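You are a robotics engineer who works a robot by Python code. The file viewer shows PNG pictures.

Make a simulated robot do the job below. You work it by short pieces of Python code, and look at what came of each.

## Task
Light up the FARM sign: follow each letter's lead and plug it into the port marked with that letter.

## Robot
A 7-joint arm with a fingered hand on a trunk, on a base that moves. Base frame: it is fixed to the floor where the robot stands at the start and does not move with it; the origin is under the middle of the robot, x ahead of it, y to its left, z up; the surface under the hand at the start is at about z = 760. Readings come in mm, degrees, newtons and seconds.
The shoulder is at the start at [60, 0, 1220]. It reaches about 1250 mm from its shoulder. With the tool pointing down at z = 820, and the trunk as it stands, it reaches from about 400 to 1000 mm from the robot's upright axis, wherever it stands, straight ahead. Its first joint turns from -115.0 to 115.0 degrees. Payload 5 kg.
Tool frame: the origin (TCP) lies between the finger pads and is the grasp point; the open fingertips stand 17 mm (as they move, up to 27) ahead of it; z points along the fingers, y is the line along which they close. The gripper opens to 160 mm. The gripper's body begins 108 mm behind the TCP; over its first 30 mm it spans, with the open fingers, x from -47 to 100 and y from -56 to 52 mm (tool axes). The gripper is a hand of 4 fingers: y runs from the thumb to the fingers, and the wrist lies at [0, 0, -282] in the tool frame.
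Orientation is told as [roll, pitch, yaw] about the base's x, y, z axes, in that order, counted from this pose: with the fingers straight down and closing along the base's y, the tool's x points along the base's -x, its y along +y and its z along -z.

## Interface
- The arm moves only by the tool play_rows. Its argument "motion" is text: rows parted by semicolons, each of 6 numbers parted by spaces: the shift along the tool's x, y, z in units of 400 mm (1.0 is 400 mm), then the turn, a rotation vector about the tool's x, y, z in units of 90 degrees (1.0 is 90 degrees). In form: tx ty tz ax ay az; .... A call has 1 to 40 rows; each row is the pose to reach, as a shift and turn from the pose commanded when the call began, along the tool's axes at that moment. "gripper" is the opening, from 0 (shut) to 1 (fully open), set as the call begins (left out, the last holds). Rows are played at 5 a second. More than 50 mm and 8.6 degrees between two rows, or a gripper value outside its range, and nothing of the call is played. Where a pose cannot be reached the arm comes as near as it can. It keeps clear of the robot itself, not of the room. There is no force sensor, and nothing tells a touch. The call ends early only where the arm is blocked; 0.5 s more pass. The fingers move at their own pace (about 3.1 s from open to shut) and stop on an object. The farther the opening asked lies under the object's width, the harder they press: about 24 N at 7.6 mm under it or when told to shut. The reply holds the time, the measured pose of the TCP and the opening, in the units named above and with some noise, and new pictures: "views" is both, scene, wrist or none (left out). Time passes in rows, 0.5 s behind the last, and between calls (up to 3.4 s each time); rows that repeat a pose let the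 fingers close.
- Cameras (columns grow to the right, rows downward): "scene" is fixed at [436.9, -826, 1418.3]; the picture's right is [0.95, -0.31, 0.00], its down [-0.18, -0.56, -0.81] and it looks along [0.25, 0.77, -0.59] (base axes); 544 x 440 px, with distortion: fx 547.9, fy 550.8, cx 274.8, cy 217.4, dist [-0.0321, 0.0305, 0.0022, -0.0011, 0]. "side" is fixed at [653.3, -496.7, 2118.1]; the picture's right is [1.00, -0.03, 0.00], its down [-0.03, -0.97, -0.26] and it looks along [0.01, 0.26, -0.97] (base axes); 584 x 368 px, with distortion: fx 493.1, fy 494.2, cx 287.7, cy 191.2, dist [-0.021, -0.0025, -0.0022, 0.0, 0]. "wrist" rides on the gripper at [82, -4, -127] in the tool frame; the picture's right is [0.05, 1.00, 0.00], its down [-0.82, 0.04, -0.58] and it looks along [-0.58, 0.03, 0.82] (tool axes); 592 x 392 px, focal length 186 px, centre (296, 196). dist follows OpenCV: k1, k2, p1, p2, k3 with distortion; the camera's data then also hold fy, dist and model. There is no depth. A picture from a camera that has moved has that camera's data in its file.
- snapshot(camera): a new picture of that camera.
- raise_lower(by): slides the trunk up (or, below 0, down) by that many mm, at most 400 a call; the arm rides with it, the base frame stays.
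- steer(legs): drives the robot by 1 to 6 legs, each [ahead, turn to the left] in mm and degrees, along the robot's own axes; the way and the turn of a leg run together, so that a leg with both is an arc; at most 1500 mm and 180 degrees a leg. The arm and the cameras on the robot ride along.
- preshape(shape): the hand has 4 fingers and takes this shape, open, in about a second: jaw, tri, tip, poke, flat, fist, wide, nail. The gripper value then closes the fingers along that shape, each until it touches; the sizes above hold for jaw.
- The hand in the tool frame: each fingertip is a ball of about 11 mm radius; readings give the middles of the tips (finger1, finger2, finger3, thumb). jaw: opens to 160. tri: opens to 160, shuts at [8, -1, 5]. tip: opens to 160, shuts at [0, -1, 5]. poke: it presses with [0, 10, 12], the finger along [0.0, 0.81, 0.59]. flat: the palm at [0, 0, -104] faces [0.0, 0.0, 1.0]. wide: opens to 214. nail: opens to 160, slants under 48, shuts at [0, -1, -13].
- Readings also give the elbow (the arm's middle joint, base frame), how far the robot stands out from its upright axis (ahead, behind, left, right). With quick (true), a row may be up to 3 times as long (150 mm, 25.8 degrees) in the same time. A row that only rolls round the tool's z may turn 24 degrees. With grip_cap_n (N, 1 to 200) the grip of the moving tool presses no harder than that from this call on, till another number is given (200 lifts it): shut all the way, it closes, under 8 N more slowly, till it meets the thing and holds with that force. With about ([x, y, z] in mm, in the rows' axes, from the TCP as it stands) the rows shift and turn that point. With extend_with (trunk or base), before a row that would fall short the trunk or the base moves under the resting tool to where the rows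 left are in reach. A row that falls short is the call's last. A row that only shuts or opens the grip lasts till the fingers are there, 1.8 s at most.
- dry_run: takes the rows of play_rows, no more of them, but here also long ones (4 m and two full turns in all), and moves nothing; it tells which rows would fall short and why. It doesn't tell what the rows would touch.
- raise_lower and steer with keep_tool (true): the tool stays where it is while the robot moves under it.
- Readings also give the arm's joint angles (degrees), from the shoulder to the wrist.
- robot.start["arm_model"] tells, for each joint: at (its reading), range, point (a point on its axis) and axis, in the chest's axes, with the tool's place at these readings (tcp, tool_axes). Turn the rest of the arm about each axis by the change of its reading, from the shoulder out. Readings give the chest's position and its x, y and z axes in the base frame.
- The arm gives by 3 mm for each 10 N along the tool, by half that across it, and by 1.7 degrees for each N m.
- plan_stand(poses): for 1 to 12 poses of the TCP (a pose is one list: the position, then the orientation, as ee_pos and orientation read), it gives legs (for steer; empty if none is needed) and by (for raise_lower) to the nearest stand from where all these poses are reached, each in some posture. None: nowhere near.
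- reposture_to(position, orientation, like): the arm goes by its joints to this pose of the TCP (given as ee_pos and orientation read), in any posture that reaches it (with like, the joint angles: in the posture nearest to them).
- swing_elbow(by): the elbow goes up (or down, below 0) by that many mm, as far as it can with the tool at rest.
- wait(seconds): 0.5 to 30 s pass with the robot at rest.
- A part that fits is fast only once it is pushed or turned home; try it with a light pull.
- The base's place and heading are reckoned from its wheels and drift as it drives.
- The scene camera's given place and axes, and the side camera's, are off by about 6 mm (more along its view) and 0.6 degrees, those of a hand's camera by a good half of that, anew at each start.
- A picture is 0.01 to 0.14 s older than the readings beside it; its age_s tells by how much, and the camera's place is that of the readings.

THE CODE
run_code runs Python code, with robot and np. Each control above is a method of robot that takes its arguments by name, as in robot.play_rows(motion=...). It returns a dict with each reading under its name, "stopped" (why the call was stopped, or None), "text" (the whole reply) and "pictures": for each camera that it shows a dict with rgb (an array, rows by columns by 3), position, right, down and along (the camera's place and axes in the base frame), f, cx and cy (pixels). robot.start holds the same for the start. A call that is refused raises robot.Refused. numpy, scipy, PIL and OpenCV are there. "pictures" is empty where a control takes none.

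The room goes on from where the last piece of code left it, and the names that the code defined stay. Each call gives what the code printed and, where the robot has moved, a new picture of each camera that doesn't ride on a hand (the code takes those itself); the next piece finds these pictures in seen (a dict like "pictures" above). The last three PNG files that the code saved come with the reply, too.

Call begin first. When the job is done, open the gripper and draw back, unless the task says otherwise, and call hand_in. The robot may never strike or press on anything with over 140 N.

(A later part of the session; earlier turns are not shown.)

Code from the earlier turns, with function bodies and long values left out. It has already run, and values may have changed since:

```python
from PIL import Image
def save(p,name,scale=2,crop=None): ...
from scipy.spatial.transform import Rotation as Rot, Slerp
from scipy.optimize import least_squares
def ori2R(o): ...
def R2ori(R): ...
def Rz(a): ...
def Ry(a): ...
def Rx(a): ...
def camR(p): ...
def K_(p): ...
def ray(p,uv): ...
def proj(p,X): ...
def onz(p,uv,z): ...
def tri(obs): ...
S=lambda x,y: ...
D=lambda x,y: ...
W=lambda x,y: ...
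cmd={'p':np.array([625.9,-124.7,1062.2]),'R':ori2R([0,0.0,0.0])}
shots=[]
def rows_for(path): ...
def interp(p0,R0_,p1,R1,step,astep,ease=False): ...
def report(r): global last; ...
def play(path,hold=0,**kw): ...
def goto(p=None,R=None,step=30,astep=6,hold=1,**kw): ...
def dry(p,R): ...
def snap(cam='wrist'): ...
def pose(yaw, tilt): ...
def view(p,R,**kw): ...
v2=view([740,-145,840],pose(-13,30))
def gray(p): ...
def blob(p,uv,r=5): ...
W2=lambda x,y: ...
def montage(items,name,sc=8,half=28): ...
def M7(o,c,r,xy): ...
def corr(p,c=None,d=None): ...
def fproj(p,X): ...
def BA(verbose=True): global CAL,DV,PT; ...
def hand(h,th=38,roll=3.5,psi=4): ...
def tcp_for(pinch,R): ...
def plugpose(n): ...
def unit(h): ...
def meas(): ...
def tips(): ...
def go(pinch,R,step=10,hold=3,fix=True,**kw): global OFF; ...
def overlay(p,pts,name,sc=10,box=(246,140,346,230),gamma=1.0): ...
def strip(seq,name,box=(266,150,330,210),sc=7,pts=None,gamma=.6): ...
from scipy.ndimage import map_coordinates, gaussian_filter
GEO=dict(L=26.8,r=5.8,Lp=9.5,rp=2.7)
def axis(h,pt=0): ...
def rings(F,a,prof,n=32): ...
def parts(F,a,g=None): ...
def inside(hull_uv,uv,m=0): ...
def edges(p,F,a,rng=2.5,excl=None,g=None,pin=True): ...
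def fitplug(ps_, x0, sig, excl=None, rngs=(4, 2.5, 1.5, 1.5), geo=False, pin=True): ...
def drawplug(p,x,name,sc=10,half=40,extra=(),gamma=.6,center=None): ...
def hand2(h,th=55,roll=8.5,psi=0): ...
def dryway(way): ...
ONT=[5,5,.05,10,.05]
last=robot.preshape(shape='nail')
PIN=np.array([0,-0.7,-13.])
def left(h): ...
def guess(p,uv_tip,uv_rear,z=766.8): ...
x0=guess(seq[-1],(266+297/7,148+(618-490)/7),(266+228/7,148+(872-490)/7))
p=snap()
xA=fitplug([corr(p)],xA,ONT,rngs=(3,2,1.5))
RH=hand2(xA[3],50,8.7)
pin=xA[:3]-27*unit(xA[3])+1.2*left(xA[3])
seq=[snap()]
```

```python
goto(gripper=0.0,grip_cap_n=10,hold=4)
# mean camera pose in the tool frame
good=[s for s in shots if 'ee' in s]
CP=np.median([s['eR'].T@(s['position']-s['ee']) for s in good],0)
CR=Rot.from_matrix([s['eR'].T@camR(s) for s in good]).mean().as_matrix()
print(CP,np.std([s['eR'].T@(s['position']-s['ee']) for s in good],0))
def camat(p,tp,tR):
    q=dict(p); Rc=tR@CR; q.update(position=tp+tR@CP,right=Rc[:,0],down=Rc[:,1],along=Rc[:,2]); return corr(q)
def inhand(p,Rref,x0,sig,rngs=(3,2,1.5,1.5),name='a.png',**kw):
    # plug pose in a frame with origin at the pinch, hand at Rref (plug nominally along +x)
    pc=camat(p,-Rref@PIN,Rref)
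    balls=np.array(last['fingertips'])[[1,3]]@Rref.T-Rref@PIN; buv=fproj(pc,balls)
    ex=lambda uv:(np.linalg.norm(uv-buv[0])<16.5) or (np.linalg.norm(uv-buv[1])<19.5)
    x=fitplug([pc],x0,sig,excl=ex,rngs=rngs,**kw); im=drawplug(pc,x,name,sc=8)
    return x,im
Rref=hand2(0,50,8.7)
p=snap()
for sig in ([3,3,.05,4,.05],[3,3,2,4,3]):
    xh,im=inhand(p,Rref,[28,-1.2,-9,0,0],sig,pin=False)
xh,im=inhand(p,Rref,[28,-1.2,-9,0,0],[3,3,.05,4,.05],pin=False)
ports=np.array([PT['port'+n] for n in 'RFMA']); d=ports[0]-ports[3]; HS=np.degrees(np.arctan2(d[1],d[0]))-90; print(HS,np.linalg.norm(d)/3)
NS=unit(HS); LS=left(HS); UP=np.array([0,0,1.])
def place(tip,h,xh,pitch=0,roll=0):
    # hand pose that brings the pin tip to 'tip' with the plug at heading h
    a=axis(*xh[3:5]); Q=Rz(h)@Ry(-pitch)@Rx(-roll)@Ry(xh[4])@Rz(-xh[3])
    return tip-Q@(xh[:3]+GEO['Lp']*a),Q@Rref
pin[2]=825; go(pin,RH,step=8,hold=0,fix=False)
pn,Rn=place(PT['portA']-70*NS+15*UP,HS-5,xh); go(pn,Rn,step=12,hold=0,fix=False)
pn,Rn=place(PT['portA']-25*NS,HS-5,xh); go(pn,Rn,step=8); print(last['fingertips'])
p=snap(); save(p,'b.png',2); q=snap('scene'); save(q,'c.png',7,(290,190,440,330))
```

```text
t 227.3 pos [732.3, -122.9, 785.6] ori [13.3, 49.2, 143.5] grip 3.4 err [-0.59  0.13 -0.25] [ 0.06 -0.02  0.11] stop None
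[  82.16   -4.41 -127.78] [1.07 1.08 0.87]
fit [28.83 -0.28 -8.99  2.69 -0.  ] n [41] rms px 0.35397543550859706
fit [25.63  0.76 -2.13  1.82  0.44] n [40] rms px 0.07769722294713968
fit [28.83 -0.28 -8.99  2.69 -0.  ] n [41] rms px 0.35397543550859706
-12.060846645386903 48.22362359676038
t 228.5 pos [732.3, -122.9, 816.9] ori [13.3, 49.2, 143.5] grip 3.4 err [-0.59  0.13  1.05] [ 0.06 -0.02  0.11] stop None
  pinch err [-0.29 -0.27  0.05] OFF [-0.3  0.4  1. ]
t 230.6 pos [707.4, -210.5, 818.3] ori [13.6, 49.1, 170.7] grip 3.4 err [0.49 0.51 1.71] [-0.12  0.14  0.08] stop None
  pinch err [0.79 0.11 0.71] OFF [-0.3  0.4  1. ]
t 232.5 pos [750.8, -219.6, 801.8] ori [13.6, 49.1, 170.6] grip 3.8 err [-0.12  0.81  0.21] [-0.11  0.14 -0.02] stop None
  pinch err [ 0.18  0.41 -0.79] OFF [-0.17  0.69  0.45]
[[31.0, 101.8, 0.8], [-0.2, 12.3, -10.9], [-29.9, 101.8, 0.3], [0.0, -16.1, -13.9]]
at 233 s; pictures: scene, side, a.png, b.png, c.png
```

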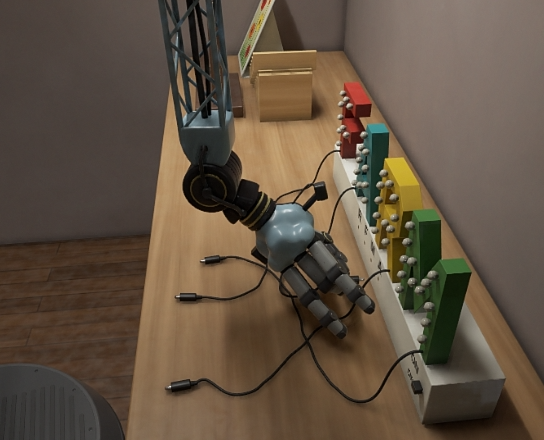

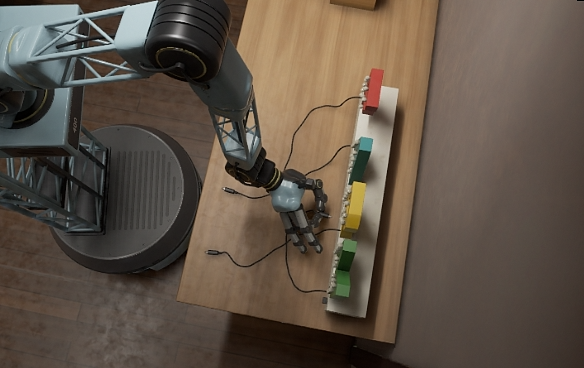

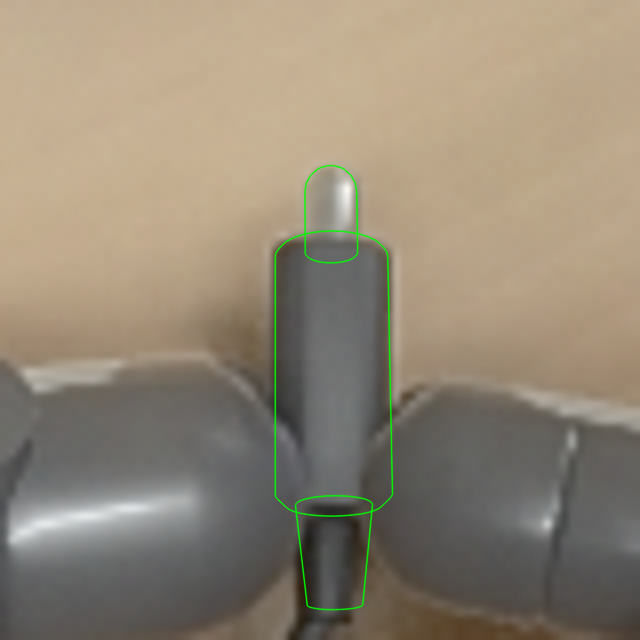

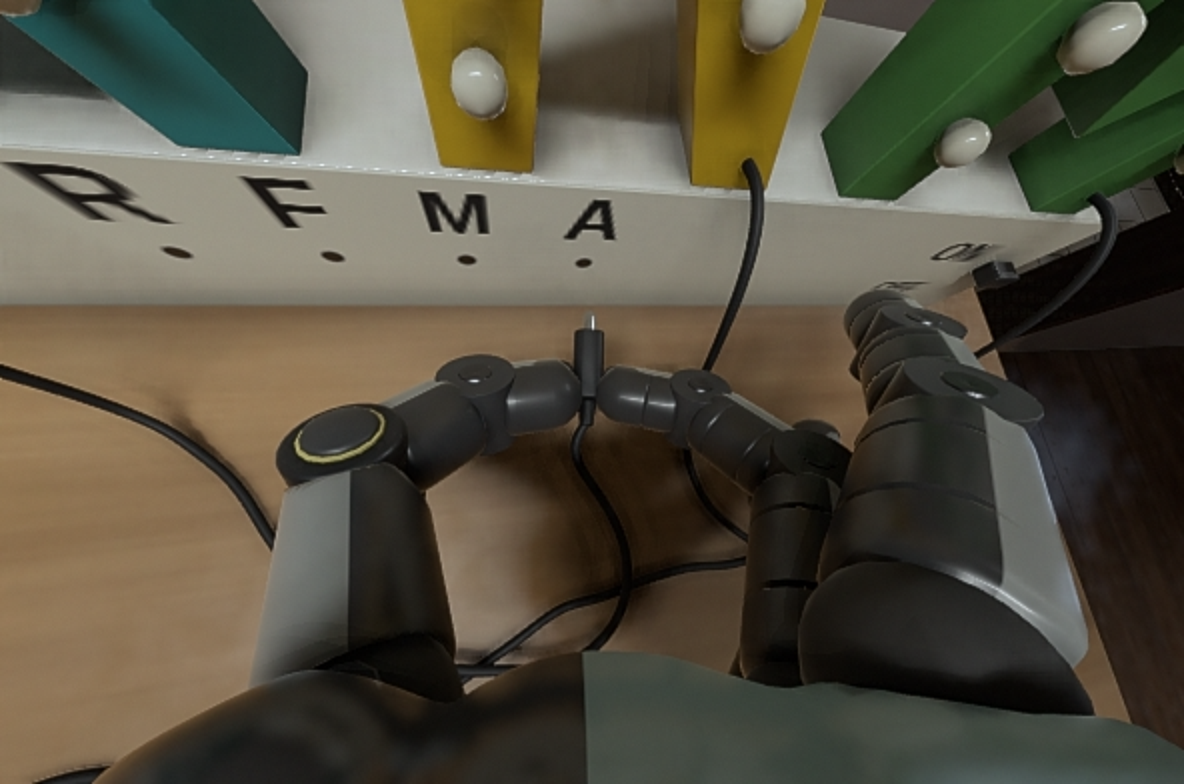

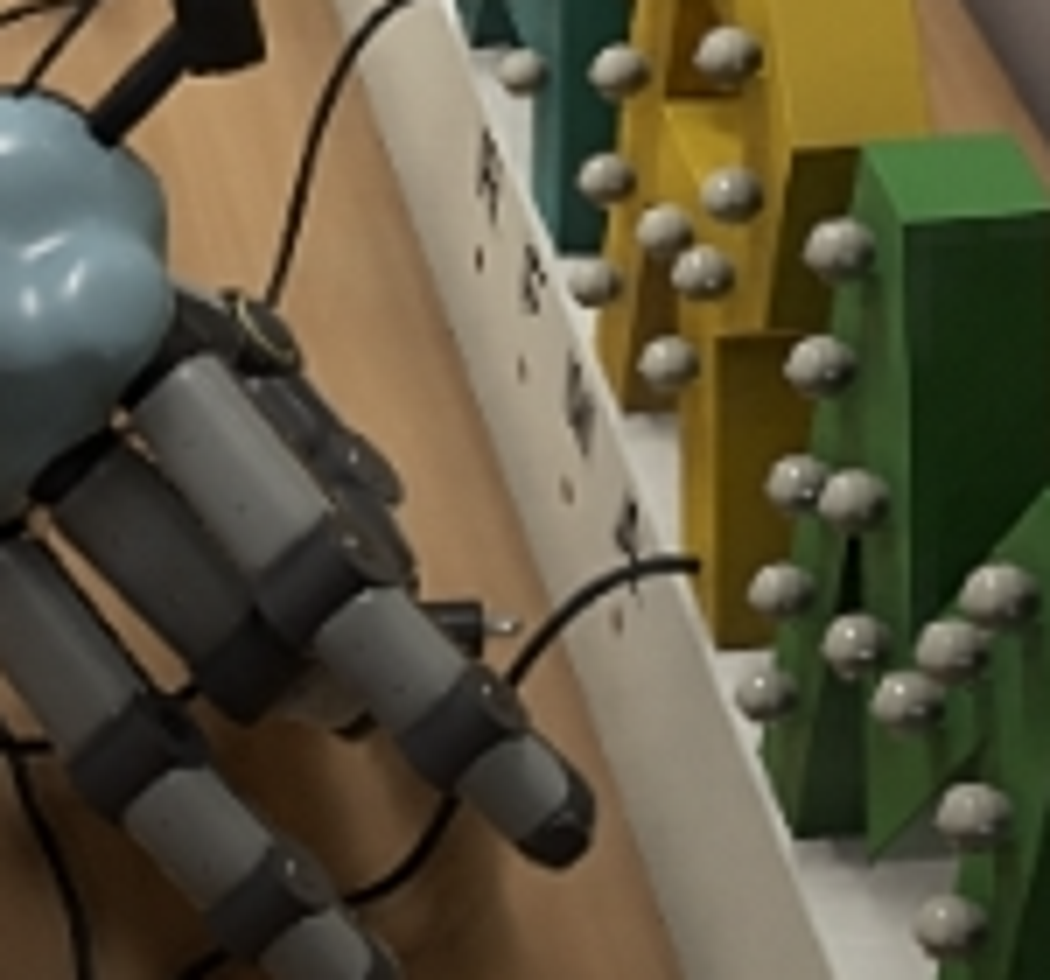

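```python
def avgsnap(cam,n=6):
    l=[robot.snapshot(camera=cam)['pictures'][cam] for i in range(n)]
    q=dict(l[-1]); q['rgb']=np.mean([np.asarray(x['rgb'],float) for x in l],0); return q
def moved(p,d):
    q=dict(p); Rc=Rot.from_rotvec(d[3:6],degrees=True).as_matrix()@camR(p)
    q.update(position=np.array(p['position'])+d[:3],right=Rc[:,0],down=Rc[:,1],along=Rc[:,2]); return q
def register(p,X,uv,sp,sa,s=0.15):
    f=lambda d:np.r_[np.ravel(proj(moved(p,d),X)-uv)/s,d[:3]/sp,d[3:]/sa]
    r=least_squares(f,np.zeros(6)); print(' reg',r.x,'res',np.round(r.fun[:-6]*s,2)); return moved(p,r.x)
PORT={n:PT['portA']+(PT['portR']-PT['portA'])*k/3 for k,n in enumerate('AMFR')}
for n in PORT: PORT[n][2]=801.75
def regwrist(p,names='RFMA',r=7):
    pc=corr(p); X=np.array([PORT[n] for n in names]); uv=np.array([blob(p,u,r) for u in fproj(pc,X)])
    return register(pc,X,uv,1.2,.2)
q=avgsnap('scene')
suv=np.array([blob(q,(290+x/7-.5,190+y/7-.5),3) for x,y in [(480,260),(522,367),(567,490),(617,622)]]); print(suv)
def SS(x,y): return np.array(S(x,y))
X=np.array([PORT[n] for n in 'RFMA']+[PT['tipM'],PT['tipF'],PT['tipR'],PT['cb'],PT['ct']])
uv=np.vstack([suv,SS(210,603),SS(135,712),SS(107,987),SS(880,1090),SS(905,975)])
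SC=register(q,X,uv,6,.6,np.repeat([.15]*4+[.7]*5,2)); SC0=SC
def scenecam(q): 
    c=dict(SC); c['rgb']=q['rgb']; return c
pw_=avgsnap('wrist'); wc=regwrist(pw_)
overlay(q,[],'a.png',sc=20,box=(345,262,390,296),gamma=.8)
overlay(wc,fproj(wc,[PORT['A']]),'b.png',sc=14,box=(270,122,320,192),gamma=.8)
```

```text
[[358.   226.6 ]
 [364.   242.23]
 [370.57 259.75]
 [377.8  278.28]]
 reg [-7.88 -0.78  9.04  0.35  0.46 -0.34] res [-0.09 -0.16  0.05  0.18  0.11 -0.09  0.06  0.07 -0.53  0.89 -0.47  0.38 -0.36 -0.43 -1.4  -0.11  0.2  -0.57]
 reg [ 0.67  0.21 -0.44 -0.03 -0.02 -0.06] res [ 0.03  0.   -0.04 -0.04  0.    0.04  0.   -0.01]
at 233 s; pictures: a.png, b.png
```

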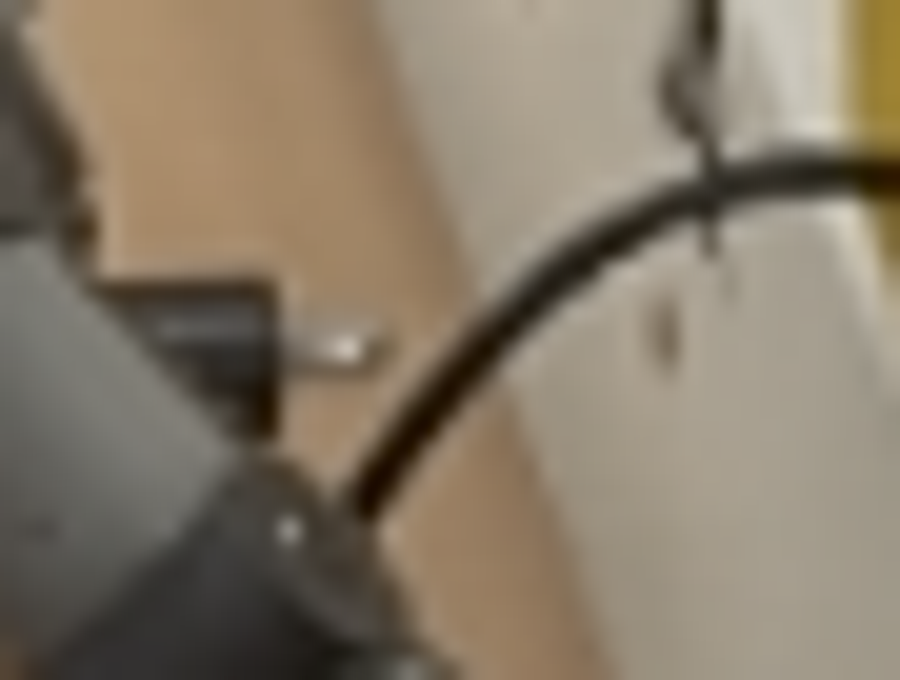

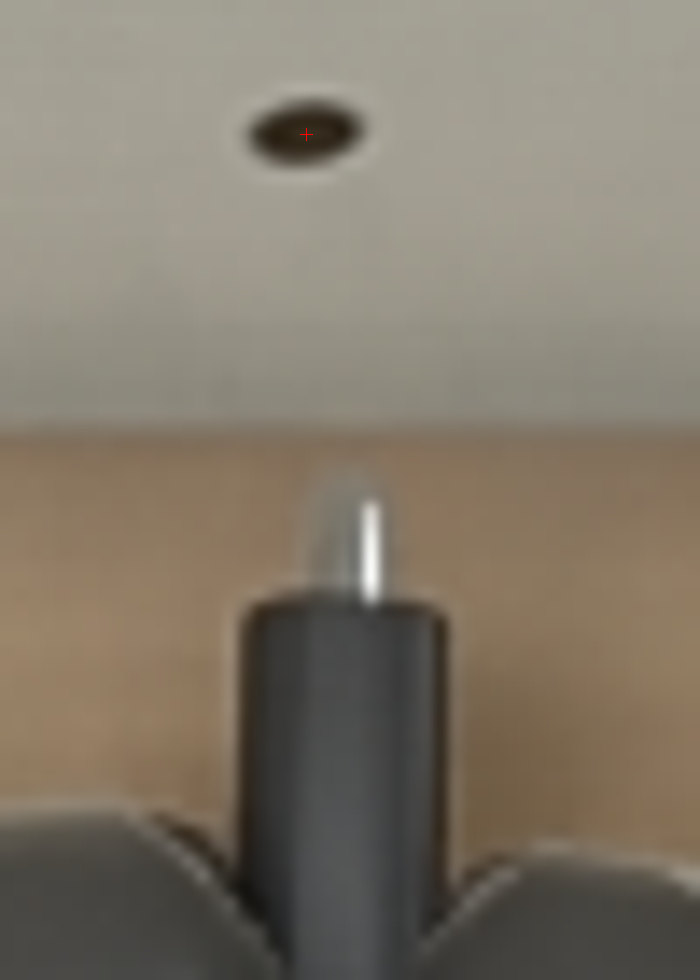

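```python
Z=lambda box,sc,x,y:np.array([box[0]+x/sc-.5,box[1]+y/sc-.5])
SF=np.array([NS,LS,UP])
B,res=tri([(wc,Z((270,122),14,352,512)),(SC,Z((345,262),20,360,353))]); print('ball centre rel port (in,left,up)',SF@(B-PORT['A']),res)
Fr,res=tri([(wc,Z((270,122),14,347,640)),(SC,Z((345,262),20,280,358))]); print('front',SF@(Fr-PORT['A']),res)
def toolpose(pc):
    # tool pose implied by a registered wrist camera
    c0=camat(pc,np.zeros(3),np.eye(3)); R=camR(pc)@camR(c0).T; return pc['position']-R@c0['position'],R
tp,tR=toolpose(wc); print(tp,meas()[0])
Q=tR@Rref.T; org=tp+tR@PIN
print('pred ball',SF@(org+Q@(xh[:3]+6.8*axis(*xh[3:]))-PORT['A']),'pred front',SF@(org+Q@xh[:3]-PORT['A']))
print('in hand ball',Q.T@(B-org),'front',Q.T@(Fr-org))
print((tips()-PORT['A'])@SF.T)
```

```text
ball centre rel port (in,left,up) [-26.24  -0.03   1.31] [array([0. , 0.3]), array([ 0.1, -0.1])]
front [-33.33   0.86   0.41] [array([-0. , -0.4]), array([-0.2,  0.1])]
[ 752.64 -220.18  802.64] [ 750.8 -219.6  801.8]
pred ball [-25.68   0.42   0.04] pred front [-32.46   1.03   0.04]
in hand ball [35.13 -0.49 -7.72] front [27.99 -0.57 -8.62]
[[-45.9  -96.76  38.65]
 [-63.17  -7.72   8.73]
 [-86.11 -98.51  -7.07]
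 [-61.51  20.7    6.42]]
at 233 s; pictures: none, as the robot has not moved
```

```python
ORG=PORT['A'].copy()
def rectify(pc,s0,s1,z0,z1,res=.25):
    s=np.arange(s0,s1,res); z=np.arange(z1,z0,-res); Sg,Zg=np.meshgrid(s,z)
    X=ORG+Sg.reshape(-1,1)*LS+Zg.reshape(-1,1)*UP; uv=fproj(pc,X)
    return map_coordinates(gray(pc),[uv[:,1],uv[:,0]],order=1,mode='nearest').reshape(Sg.shape),Sg,Zg
def centroid(pc,s,z,hs,hz):
    for it in range(2):
        G,Sg,Zg=rectify(pc,s-hs,s+hs,z-hz,z+hz)
        b=np.zeros(G.shape,bool); b[:3]=b[-3:]=True; b[:,:3]=b[:,-3:]=True
        A=np.c_[np.ones(b.sum()),Sg[b],Zg[b]]; c=np.linalg.lstsq(A,G[b],rcond=None)[0]; bg=c[0]+c[1]*Sg+c[2]*Zg
        w=1-G/bg; w=np.where(w>.1,w,0)
        s,z=(w*Sg).sum()/w.sum(),(w*Zg).sum()/w.sum()
    return np.array([s,z]),w.sum()/16
SP={n:(PORT[n]-ORG)@LS for n in PORT}
LET={}
for n in 'AMFR':
    vals=[centroid(regwrist(v,r=5) if v is not wc else v,SP[n],22,16,15) for v in ([wc] if n!='R' else [])+[v2]]
    print(n,vals); LET[n]=vals[0][0]
def regface(p,ports,letters='AMFR',verbose=True):
    pc=corr(p); c=pc
    for it in range(2):
        X=[];uv=[];s=[]
        for n in ports:
            m,_=centroid(c,SP[n],0,7,7); X.append(PORT[n]); uv.append(fproj(c,ORG+m[0]*LS+m[1]*UP)[0]); s.append(.12)
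        for n in letters:
            m,_=centroid(c,*LET[n],16,14.5); X.append(ORG+LET[n][0]*LS+LET[n][1]*UP); uv.append(fproj(c,ORG+m[0]*LS+m[1]*UP)[0]); s.append(.2)
        X=np.array(X);uv=np.array(uv);s=np.repeat(s,2)
        r=least_squares(lambda d:np.r_[np.ravel(fproj(moved(pc,d),X)-uv)/s,d[:3]/1.2,d[3:]/.2],np.zeros(6),loss='soft_l1'); c=moved(pc,r.x)
    if verbose: print(' reg',r.x,'maxres px',np.abs(r.fun[:-6]*s).max().round(2))
    return c
HB=np.array([35.1,-0.5,-7.8])
def state(n,ports,letters,name='a.png',show=True):
    global wc,q
    p=avgsnap('wrist',2); wc=regface(p,ports,letters); tp,tR=toolpose(wc)
    Bw=tp+tR@PIN+tR@Rref.T@HB; e=SF@(Bw-PORT[n]); print(' ball rel port',e,'finger1',SF@(tp+tR@np.array(last['fingertips'][0])-PORT[n]))
    if show:
        q=avgsnap('scene',4); u=proj(SC,PORT[n])[0].astype(int); w=fproj(wc,Bw)[0].astype(int)
        overlay(q,[],name,sc=16,box=(u[0]-28,u[1]-18,u[0]+12,u[1]+17),gamma=.8); i1=np.array(Image.open(name))
        overlay(wc,fproj(wc,[PORT[n],Bw]),name,sc=10,box=(w[0]-22,w[1]-20,w[0]+22,w[1]+36),gamma=.8); i2=np.array(Image.open(name))
        print(' boxes',(u[0]-28,u[1]-18),(w[0]-22,w[1]-20))
        Image.fromarray(np.hstack([i1,i2])).save(name)
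    return e
def nudge(d,step=3,hold=2,**kw): return goto(cmd['p']+SF.T@np.array(d,float),step=step,hold=hold,**kw)
e=state('A','AMF','AMF',show=False)
nudge(np.array([-13,0,0])-e,step=4); e=state('A','MF','AMF',show=False)
nudge(np.array([-7,0,0])-e,step=3); e=state('A','MF','AMF')
```

```text
reg [ 0.22  0.22 -0.33  0.04  0.02  0.03] res [ 0.    0.01 -0.01  0.01 -0.01 -0.05  0.02  0.02]
A [(array([ 0.56, 25.84]), np.float64(154.40675458478438)), (array([ 0.48, 25.7 ]), np.float64(149.84653399326746))]
 reg [ 0.22  0.22 -0.33  0.04  0.02  0.03] res [ 0.    0.01 -0.01  0.01 -0.01 -0.05  0.02  0.02]
M [(array([48.47, 26.68]), np.float64(198.59220992750335)), (array([48.7, 26.6]), np.float64(192.17451130928325))]
 reg [ 0.22  0.22 -0.33  0.04  0.02  0.03] res [ 0.    0.01 -0.01  0.01 -0.01 -0.05  0.02  0.02]
F [(array([98.1 , 29.32]), np.float64(149.2903665715503)), (array([98.92, 30.12]), np.float64(171.8201061668237))]
 reg [ 0.22  0.22 -0.33  0.04  0.02  0.03] res [ 0.    0.01 -0.01  0.01 -0.01 -0.05  0.02  0.02]
R [(array([145.55,  27.47]), np.float64(197.03097227072925))]
 reg [ 0.5   0.06 -0.49  0.01 -0.08 -0.01] maxres px 0.11
 ball rel port [-26.24  -0.05   1.22] finger1 [-44.21 -96.94  39.58]
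t 233.8 pos [764.3, -222.9, 800.5] ori [13.6, 49.1, 170.6] grip 3.8 err [0.42 0.23 0.13] [-0.11  0.14 -0.02] stop None
 reg [ 0.24 -0.42 -0.34  0.03 -0.13 -0.05] maxres px 0.36
 ball rel port [-13.27  -0.5    0.  ] finger1 [-31.15 -97.42  38.32]
t 234.9 pos [769.8, -223.8, 801.8] ori [13.6, 49.1, 170.6] grip 3.8 err [-0.32  0.16  1.43] [-0.11  0.14 -0.02] stop None
 reg [-0.41 -0.39 -0.31  0.11 -0.09  0.04] maxres px 0.55
 ball rel port [-6.85  0.37 -0.16] finger1 [-24.7  -96.6   38.07]
 boxes (np.int64(349), np.int64(260)) (np.int64(272), np.int64(138))
at 235 s; pictures: scene, side, a.png
```

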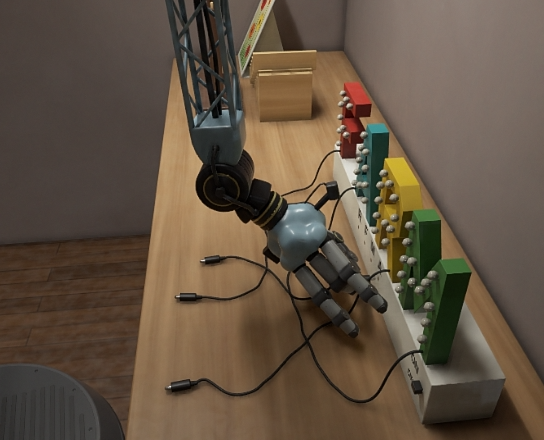

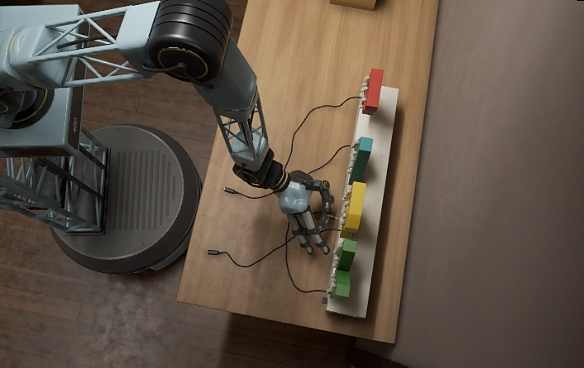

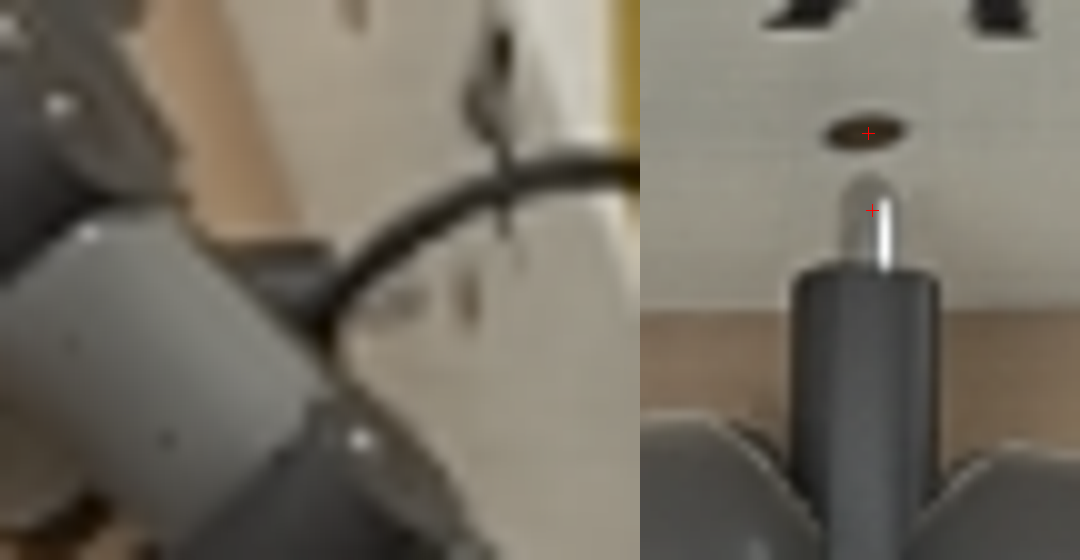

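```python
ims=[]
for k,d in enumerate(([4.5,-.2,0.1],[3,0,0],[3,0,0])):
    nudge(d,step=1.5); e=state('A','MF','AMF'); ims.append(np.array(Image.open('a.png'))); print(last['fingertips'])
    if k and e[0]-e0[0]<1.2: break
    e0=e
Image.fromarray(np.vstack(ims)).save('a.png')
```

```text
t 236.2 pos [773.7, -224.6, 801.1] ori [13.6, 49.1, 170.6] grip 3.9 err [-0.78  0.49  0.63] [-0.11  0.14 -0.02] stop None
 reg [ 1.07  0.07 -0.71 -0.01 -0.15  0.03] maxres px 0.69
 ball rel port [-2.22  0.11 -0.36] finger1 [-20.11 -96.81  37.96]
 boxes (np.int64(349), np.int64(260)) (np.int64(272), np.int64(138))
[[31.0, 101.8, 0.8], [-0.2, 12.3, -10.9], [-29.9, 101.8, 0.3], [0.0, -16.1, -13.9]]
t 237.5 pos [776.4, -225.6, 802.4] ori [13.6, 49.1, 170.6] grip 3.8 err [-1.01  0.12  1.93] [-0.11  0.14 -0.02] stop None
 reg [-0.08  0.51  0.82  0.09 -0.35  0.03] maxres px 0.33
 ball rel port [0.19 0.94 0.36] finger1 [-15.82 -92.14  35.8 ]
 boxes (np.int64(349), np.int64(260)) (np.int64(272), np.int64(138))
[[30.4, 97.3, 3.2], [0.3, 12.0, -13.0], [-29.0, 96.5, 3.3], [0.0, -16.1, -13.9]]
t 238.4 pos [778.3, -223.4, 801.2] ori [13.7, 48.9, 170.6] grip 3.7 err [-2.05  2.95  0.73] [-0.15  0.35 -0.1 ] stop None
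 reg [ 0.59  0.61  0.53  0.02 -0.2   0.02] maxres px 0.59
 ball rel port [1.36 0.87 0.46] finger1 [-14.05 -89.26  34.82]
 boxes (np.int64(349), np.int64(260)) (np.int64(272), np.int64(138))
[[29.8, 94.2, 3.7], [0.3, 12.0, -13.0], [-29.3, 94.0, 3.9], [0.0, -16.1, -13.9]]
at 238 s; pictures: scene, side, a.png
```

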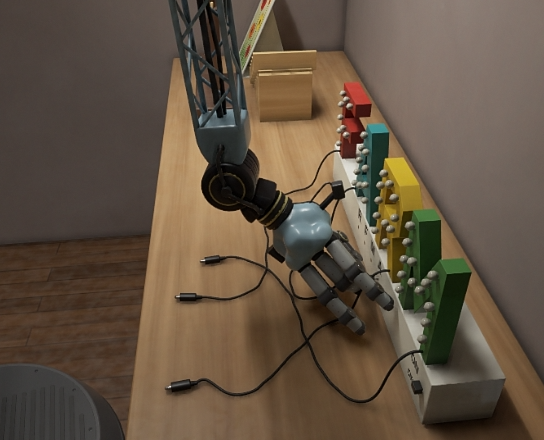

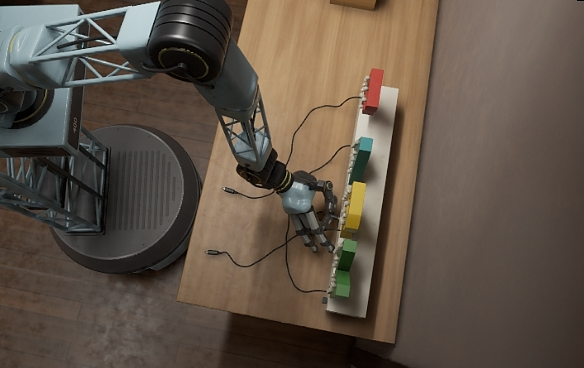

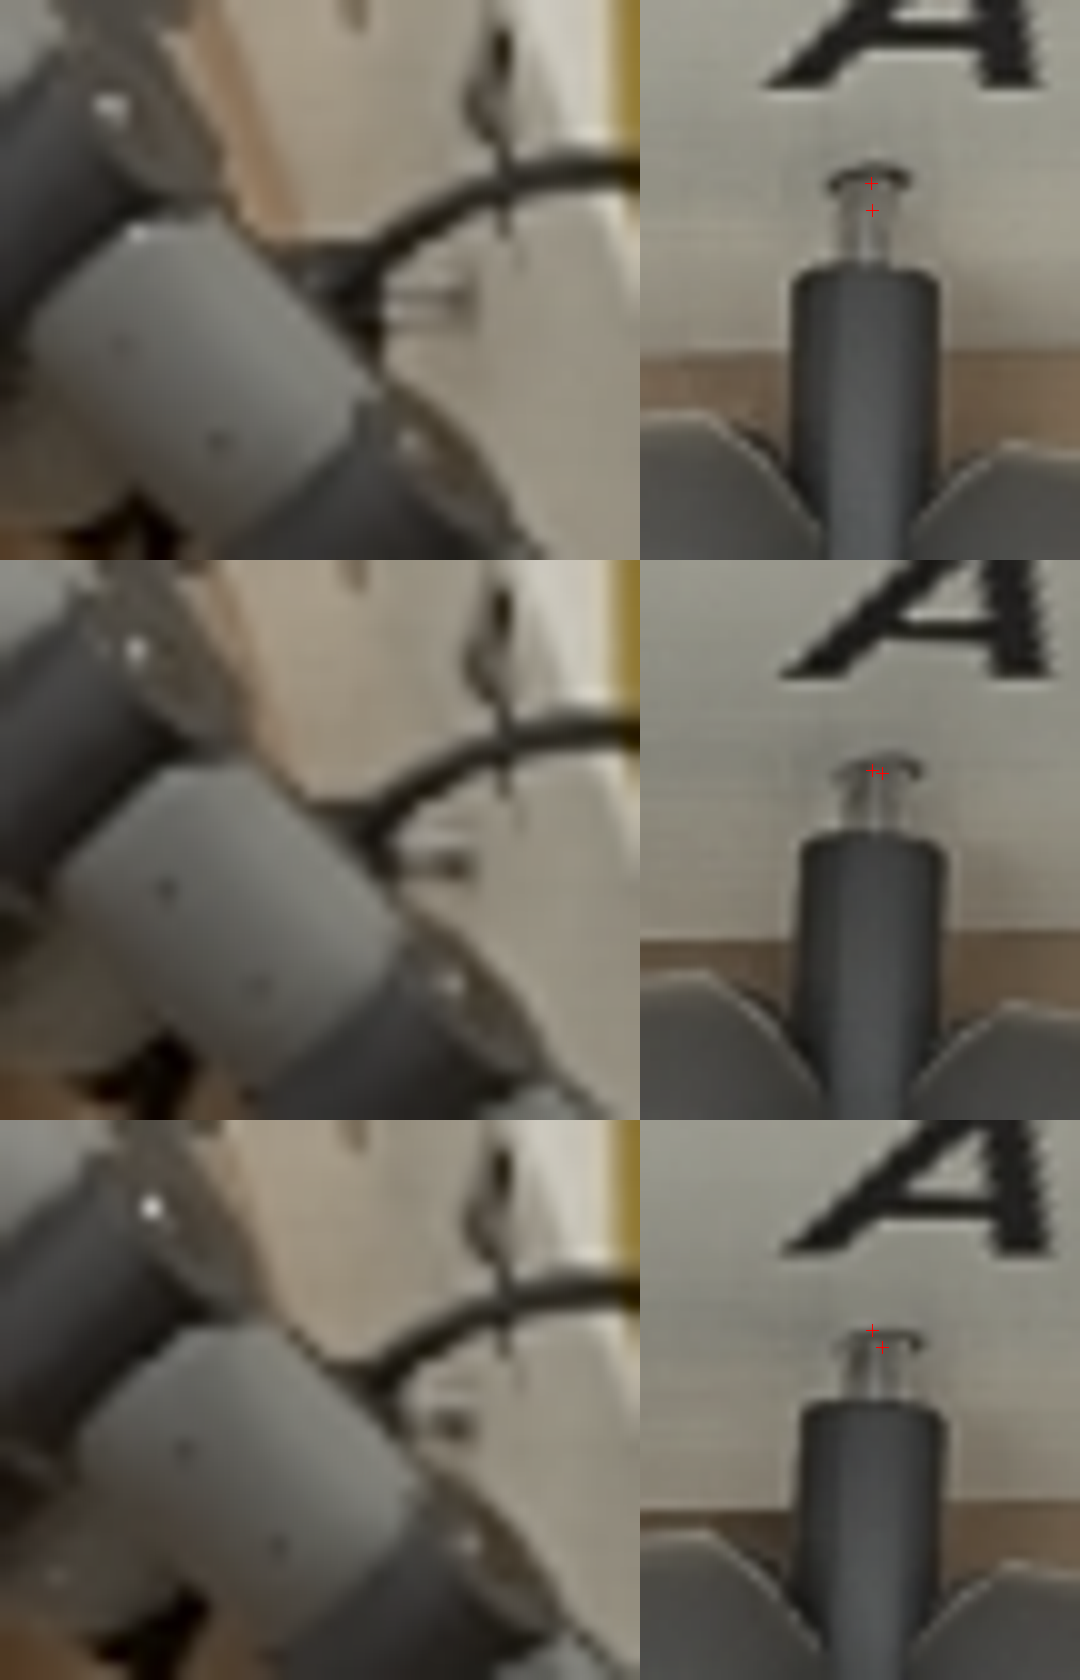

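```python
def turn(Rw,about_tool,d=(0,0,0),astep=1,hold=2,**kw):
    c=cmd['p']+cmd['R']@about_tool; R=Rw@cmd['R']; return goto(c-R@about_tool+SF.T@np.array(d,float),R,step=1.5,astep=astep,hold=hold,**kw)
NAILPT=PIN+Rref.T@np.array([9.3,-1,-8.5])
ims=[]
def step_show():
    e=state('A','MF','AMF'); ims.append(np.array(Image.open('a.png'))); print(last['fingertips']); return e
goto(gripper=0,grip_cap_n=200,hold=5)
turn(Rz(-3),NAILPT,(-0.5,-1.2,0.3)); e=step_show()
nudge([2.5,0,0],step=1.3); e=step_show()
Image.fromarray(np.vstack(ims)).save('a.png')
```

```text
t 239.7 pos [778.4, -223.4, 801.2] ori [13.7, 48.9, 170.6] grip 3.2 err [-1.95  2.95  0.73] [-0.15  0.35 -0.1 ] stop None
t 241.0 pos [778.3, -223.6, 801.2] ori [13.4, 49.3, 167.7] grip 2.5 err [-1.25  3.83  0.43] [-0.02 -0.08  0.23] stop None
 reg [ 0.3  -0.92 -1.41  0.02 -0.3  -0.01] maxres px 0.54
 ball rel port [ 1.25 -0.58  0.43] finger1 [-18.29 -90.69  33.99]
 boxes (np.int64(349), np.int64(260)) (np.int64(272), np.int64(138))
[[29.6, 94.8, 4.5], [-0.4, 12.8, -10.7], [-29.5, 94.3, 4.2], [0.0, -16.1, -13.9]]
t 242.1 pos [777.9, -226.4, 802.4] ori [13.5, 49.1, 167.6] grip 2.5 err [-4.09  1.55  1.63] [-0.04  0.13  0.05] stop None
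 reg [ 0.77  0.09  0.31  0.06 -0.28  0.04] maxres px 0.48
 ball rel port [ 1.97 -0.95  0.58] finger1 [-17.53 -91.1   34.05]
 boxes (np.int64(349), np.int64(260)) (np.int64(272), np.int64(138))
[[29.6, 94.8, 4.5], [-0.4, 12.8, -10.7], [-30.7, 95.1, 5.6], [0.0, -16.1, -13.9]]
at 242 s; pictures: scene, side, a.png
```

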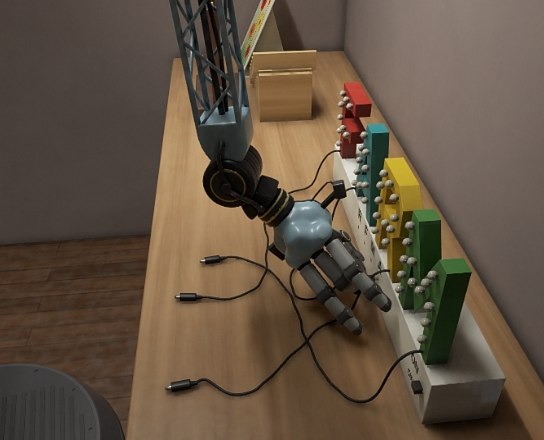

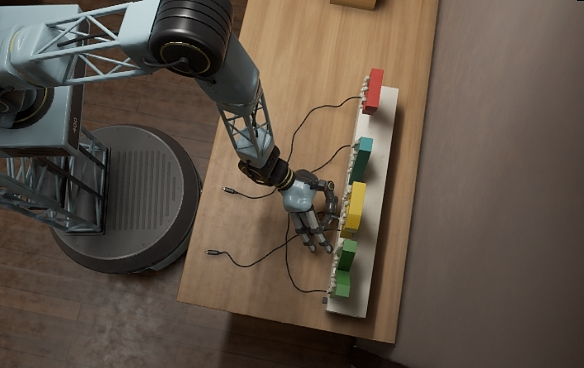

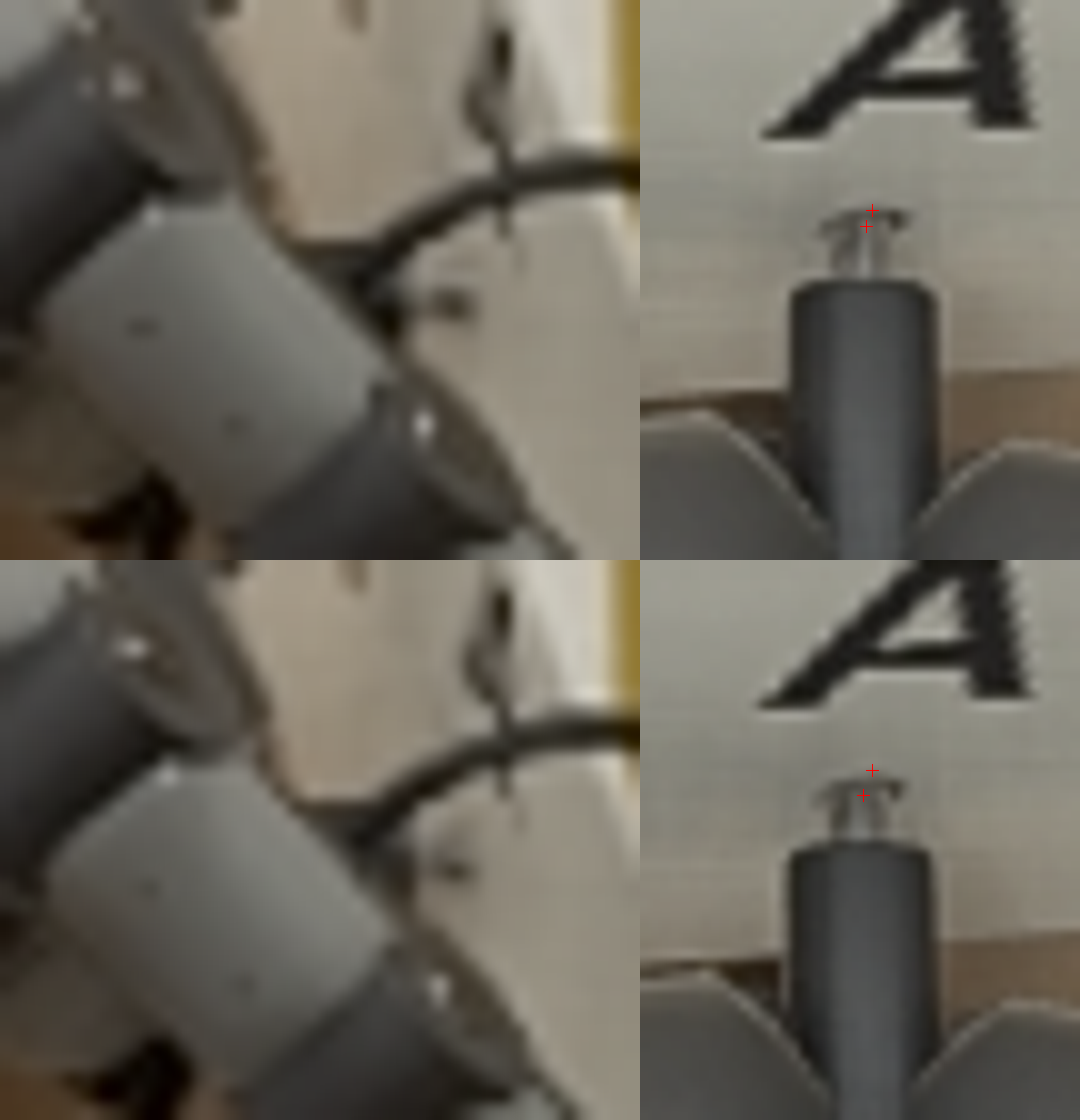

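```python
ims=[]
nudge([-1,-1.7,0],step=1); e=step_show()
nudge([0,-1.7,0],step=1); e=step_show()
Image.fromarray(np.vstack(ims)).save('a.png')
```

```text
t 243.0 pos [777.8, -226.7, 802.1] ori [13.5, 49.1, 167.7] grip 2.5 err [-2.86  2.71  1.33] [-0.04  0.13  0.15] stop None
 reg [ 0.73  0.27  0.38  0.   -0.28  0.03] maxres px 0.41
 ball rel port [ 2.   -1.18  0.33] finger1 [-17.43 -90.48  34.71]
 boxes (np.int64(349), np.int64(260)) (np.int64(272), np.int64(138))
[[30.2, 94.1, 3.7], [-0.4, 12.8, -10.7], [-30.6, 93.9, 4.1], [0.0, -16.1, -13.9]]
t 244.0 pos [778.8, -228.5, 802.1] ori [13.4, 49.2, 167.7] grip 2.3 err [-1.5   2.57  1.33] [-0.    0.02  0.23] stop None
 reg [ 1.11  0.34 -0.24  0.01 -0.32  0.08] maxres px 0.5
 ball rel port [ 2.84 -3.16  0.18] finger1 [-16.55 -92.49  34.5 ]
 boxes (np.int64(349), np.int64(260)) (np.int64(272), np.int64(138))
[[30.2, 94.1, 3.7], [-0.4, 10.1, -11.0], [-30.6, 93.9, 4.1], [0.0, -16.1, -13.9]]
at 244 s; pictures: scene, side, a.png
```

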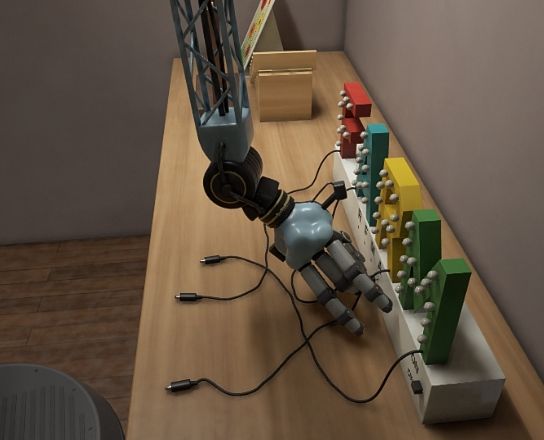

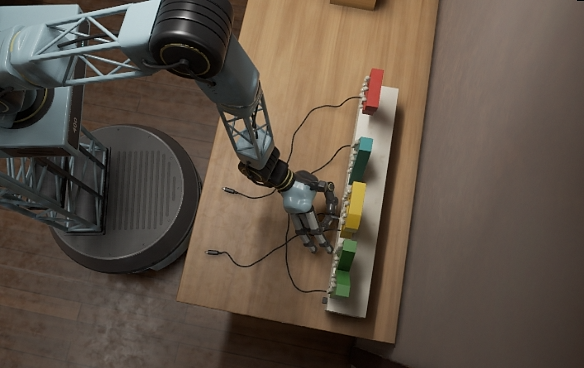

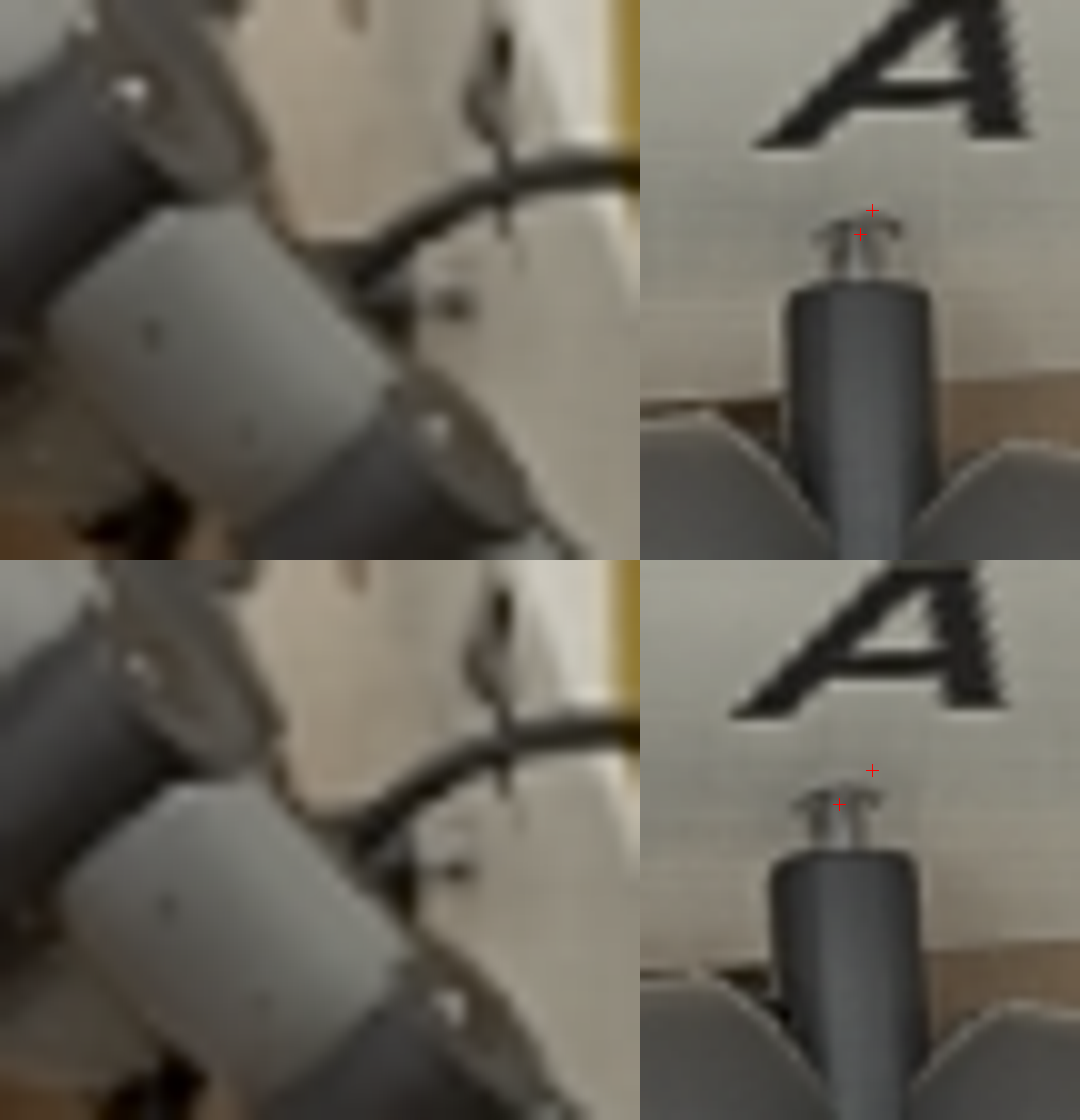

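```python
ims=[]
nudge([-2,0.5,0],step=1); e=step_show()
nudge([-1.2,0,0],step=1); e=step_show()
Image.fromarray(np.vstack(ims)).save('a.png')
```

```text
t 245.1 pos [778.7, -228.5, 802.3] ori [13.4, 49.3, 167.7] grip 2.0 err [0.25 1.66 1.53] [-0.02 -0.08  0.23] stop None
 reg [ 0.31 -0.75  0.33 -0.05 -0.32  0.01] maxres px 0.47
 ball rel port [ 2.74 -3.2   0.38] finger1 [-16.68 -92.54  34.66]
 boxes (np.int64(349), np.int64(260)) (np.int64(272), np.int64(138))
[[30.2, 94.1, 3.7], [-0.4, 10.1, -11.0], [-30.6, 93.9, 4.1], [0.0, -16.1, -13.9]]
t 246.0 pos [778.5, -228.6, 802.5] ori [13.4, 49.3, 167.7] grip 1.7 err [1.22 1.31 1.73] [-0.02 -0.08  0.23] stop None
 reg [ 0.3  -0.67  0.38 -0.05 -0.31 -0.  ] maxres px 0.49
 ball rel port [ 2.61 -3.24  0.59] finger1 [-16.86 -92.56  34.88]
 boxes (np.int64(349), np.int64(260)) (np.int64(272), np.int64(138))
[[30.2, 94.1, 3.7], [-0.4, 10.1, -11.0], [-30.6, 93.9, 4.1], [0.0, -16.1, -13.9]]
at 246 s; pictures: scene, side, a.png
```

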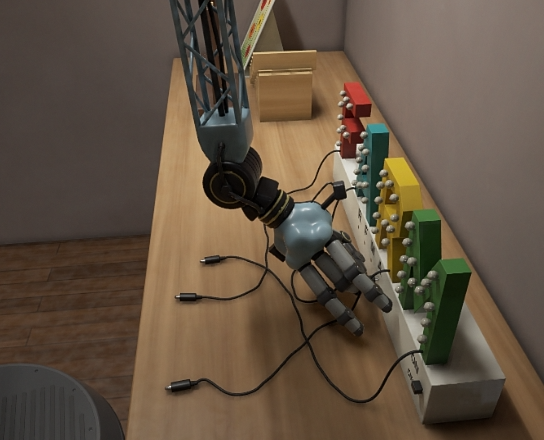

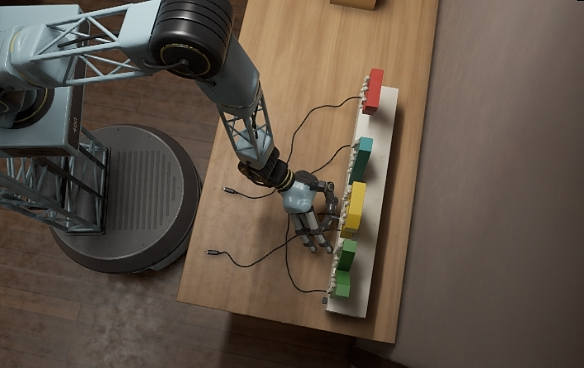

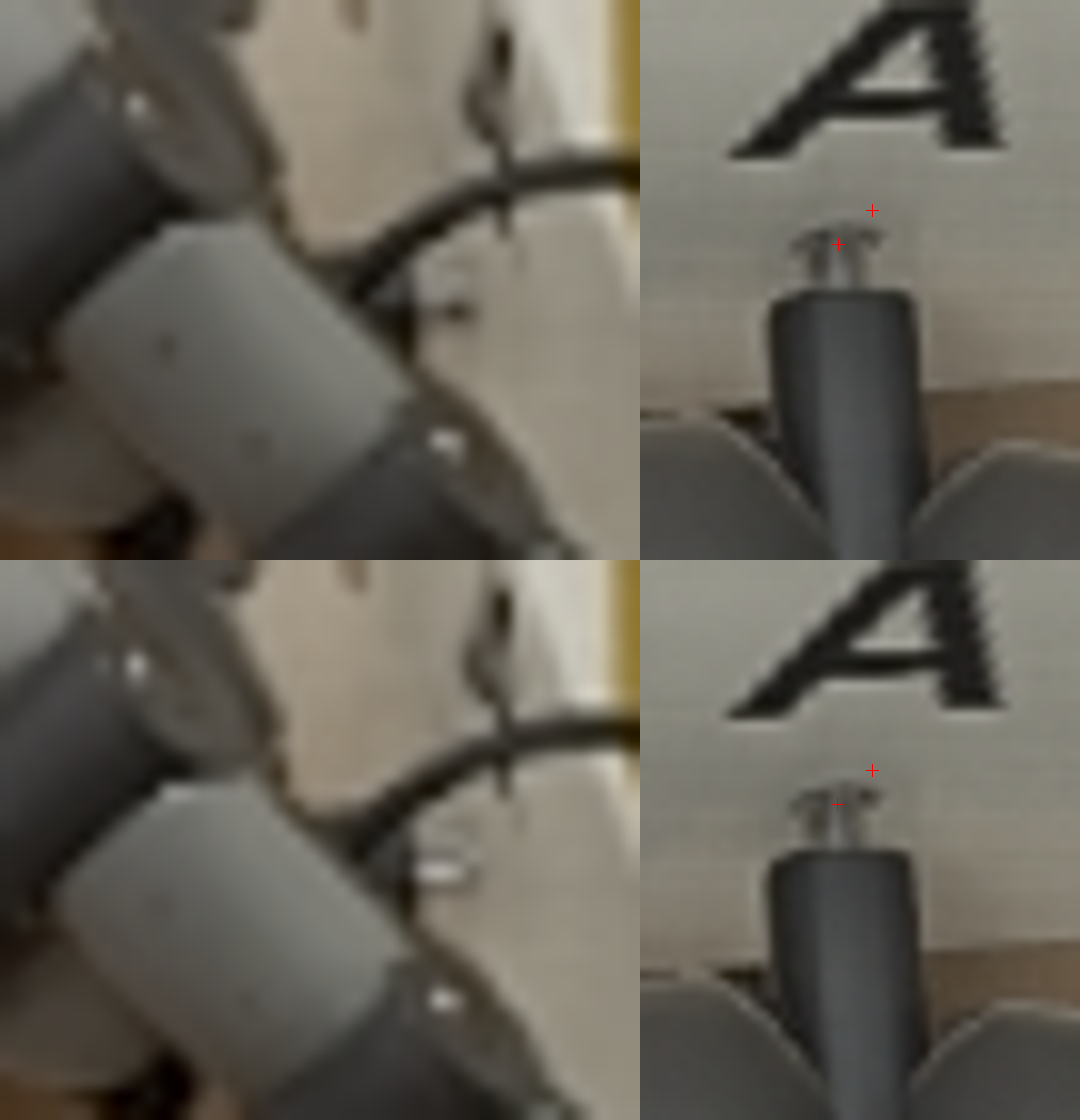

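```python
ims=[]
nudge([1.4,0.8,0.5],step=1)
goto(gripper=0.12,hold=6); e=step_show()
nudge([-8,0,35],step=6); nudge([-50,0,25],step=12)
p=snap(); save(p,'b.png',2)
q=avgsnap('scene'); overlay(q,[],'c.png',sc=16,box=(335,255,395,300),gamma=.8)
```

```text
t 246.9 pos [778.6, -228.4, 802.5] ori [13.5, 49.3, 167.7] grip 1.7 err [-0.21  1.02  1.23] [-0.09 -0.06  0.15] stop None
t 249.1 pos [778.7, -229.3, 802.8] ori [13.5, 49.4, 167.5] grip 18.3 err [-0.11  0.12  1.53] [-0.11 -0.16 -0.05] stop None
 reg [ 0.4  -1.53  0.78  0.03 -0.43 -0.01] maxres px 0.4
 ball rel port [ 2.59 -4.31  0.26] finger1 [ -36.94 -119.77   50.35]
 boxes (np.int64(349), np.int64(260)) (np.int64(272), np.int64(138))
[[29.7, 125.5, -14.7], [-0.3, 19.3, -11.2], [-30.3, 124.4, -15.2], [0.2, -22.2, -12.2]]
t 250.8 pos [771.9, -227.4, 837.7] ori [13.5, 49.4, 167.6] grip 18.3 err [0.91 0.35 1.43] [-0.11 -0.16  0.05] stop None
t 252.3 pos [722.2, -217.9, 863.0] ori [13.5, 49.4, 167.5] grip 17.8 err [ 0.11 -0.6   1.73] [-0.11 -0.16 -0.05] stop None
at 252 s; pictures: scene, side, a.png, b.png, c.png
```

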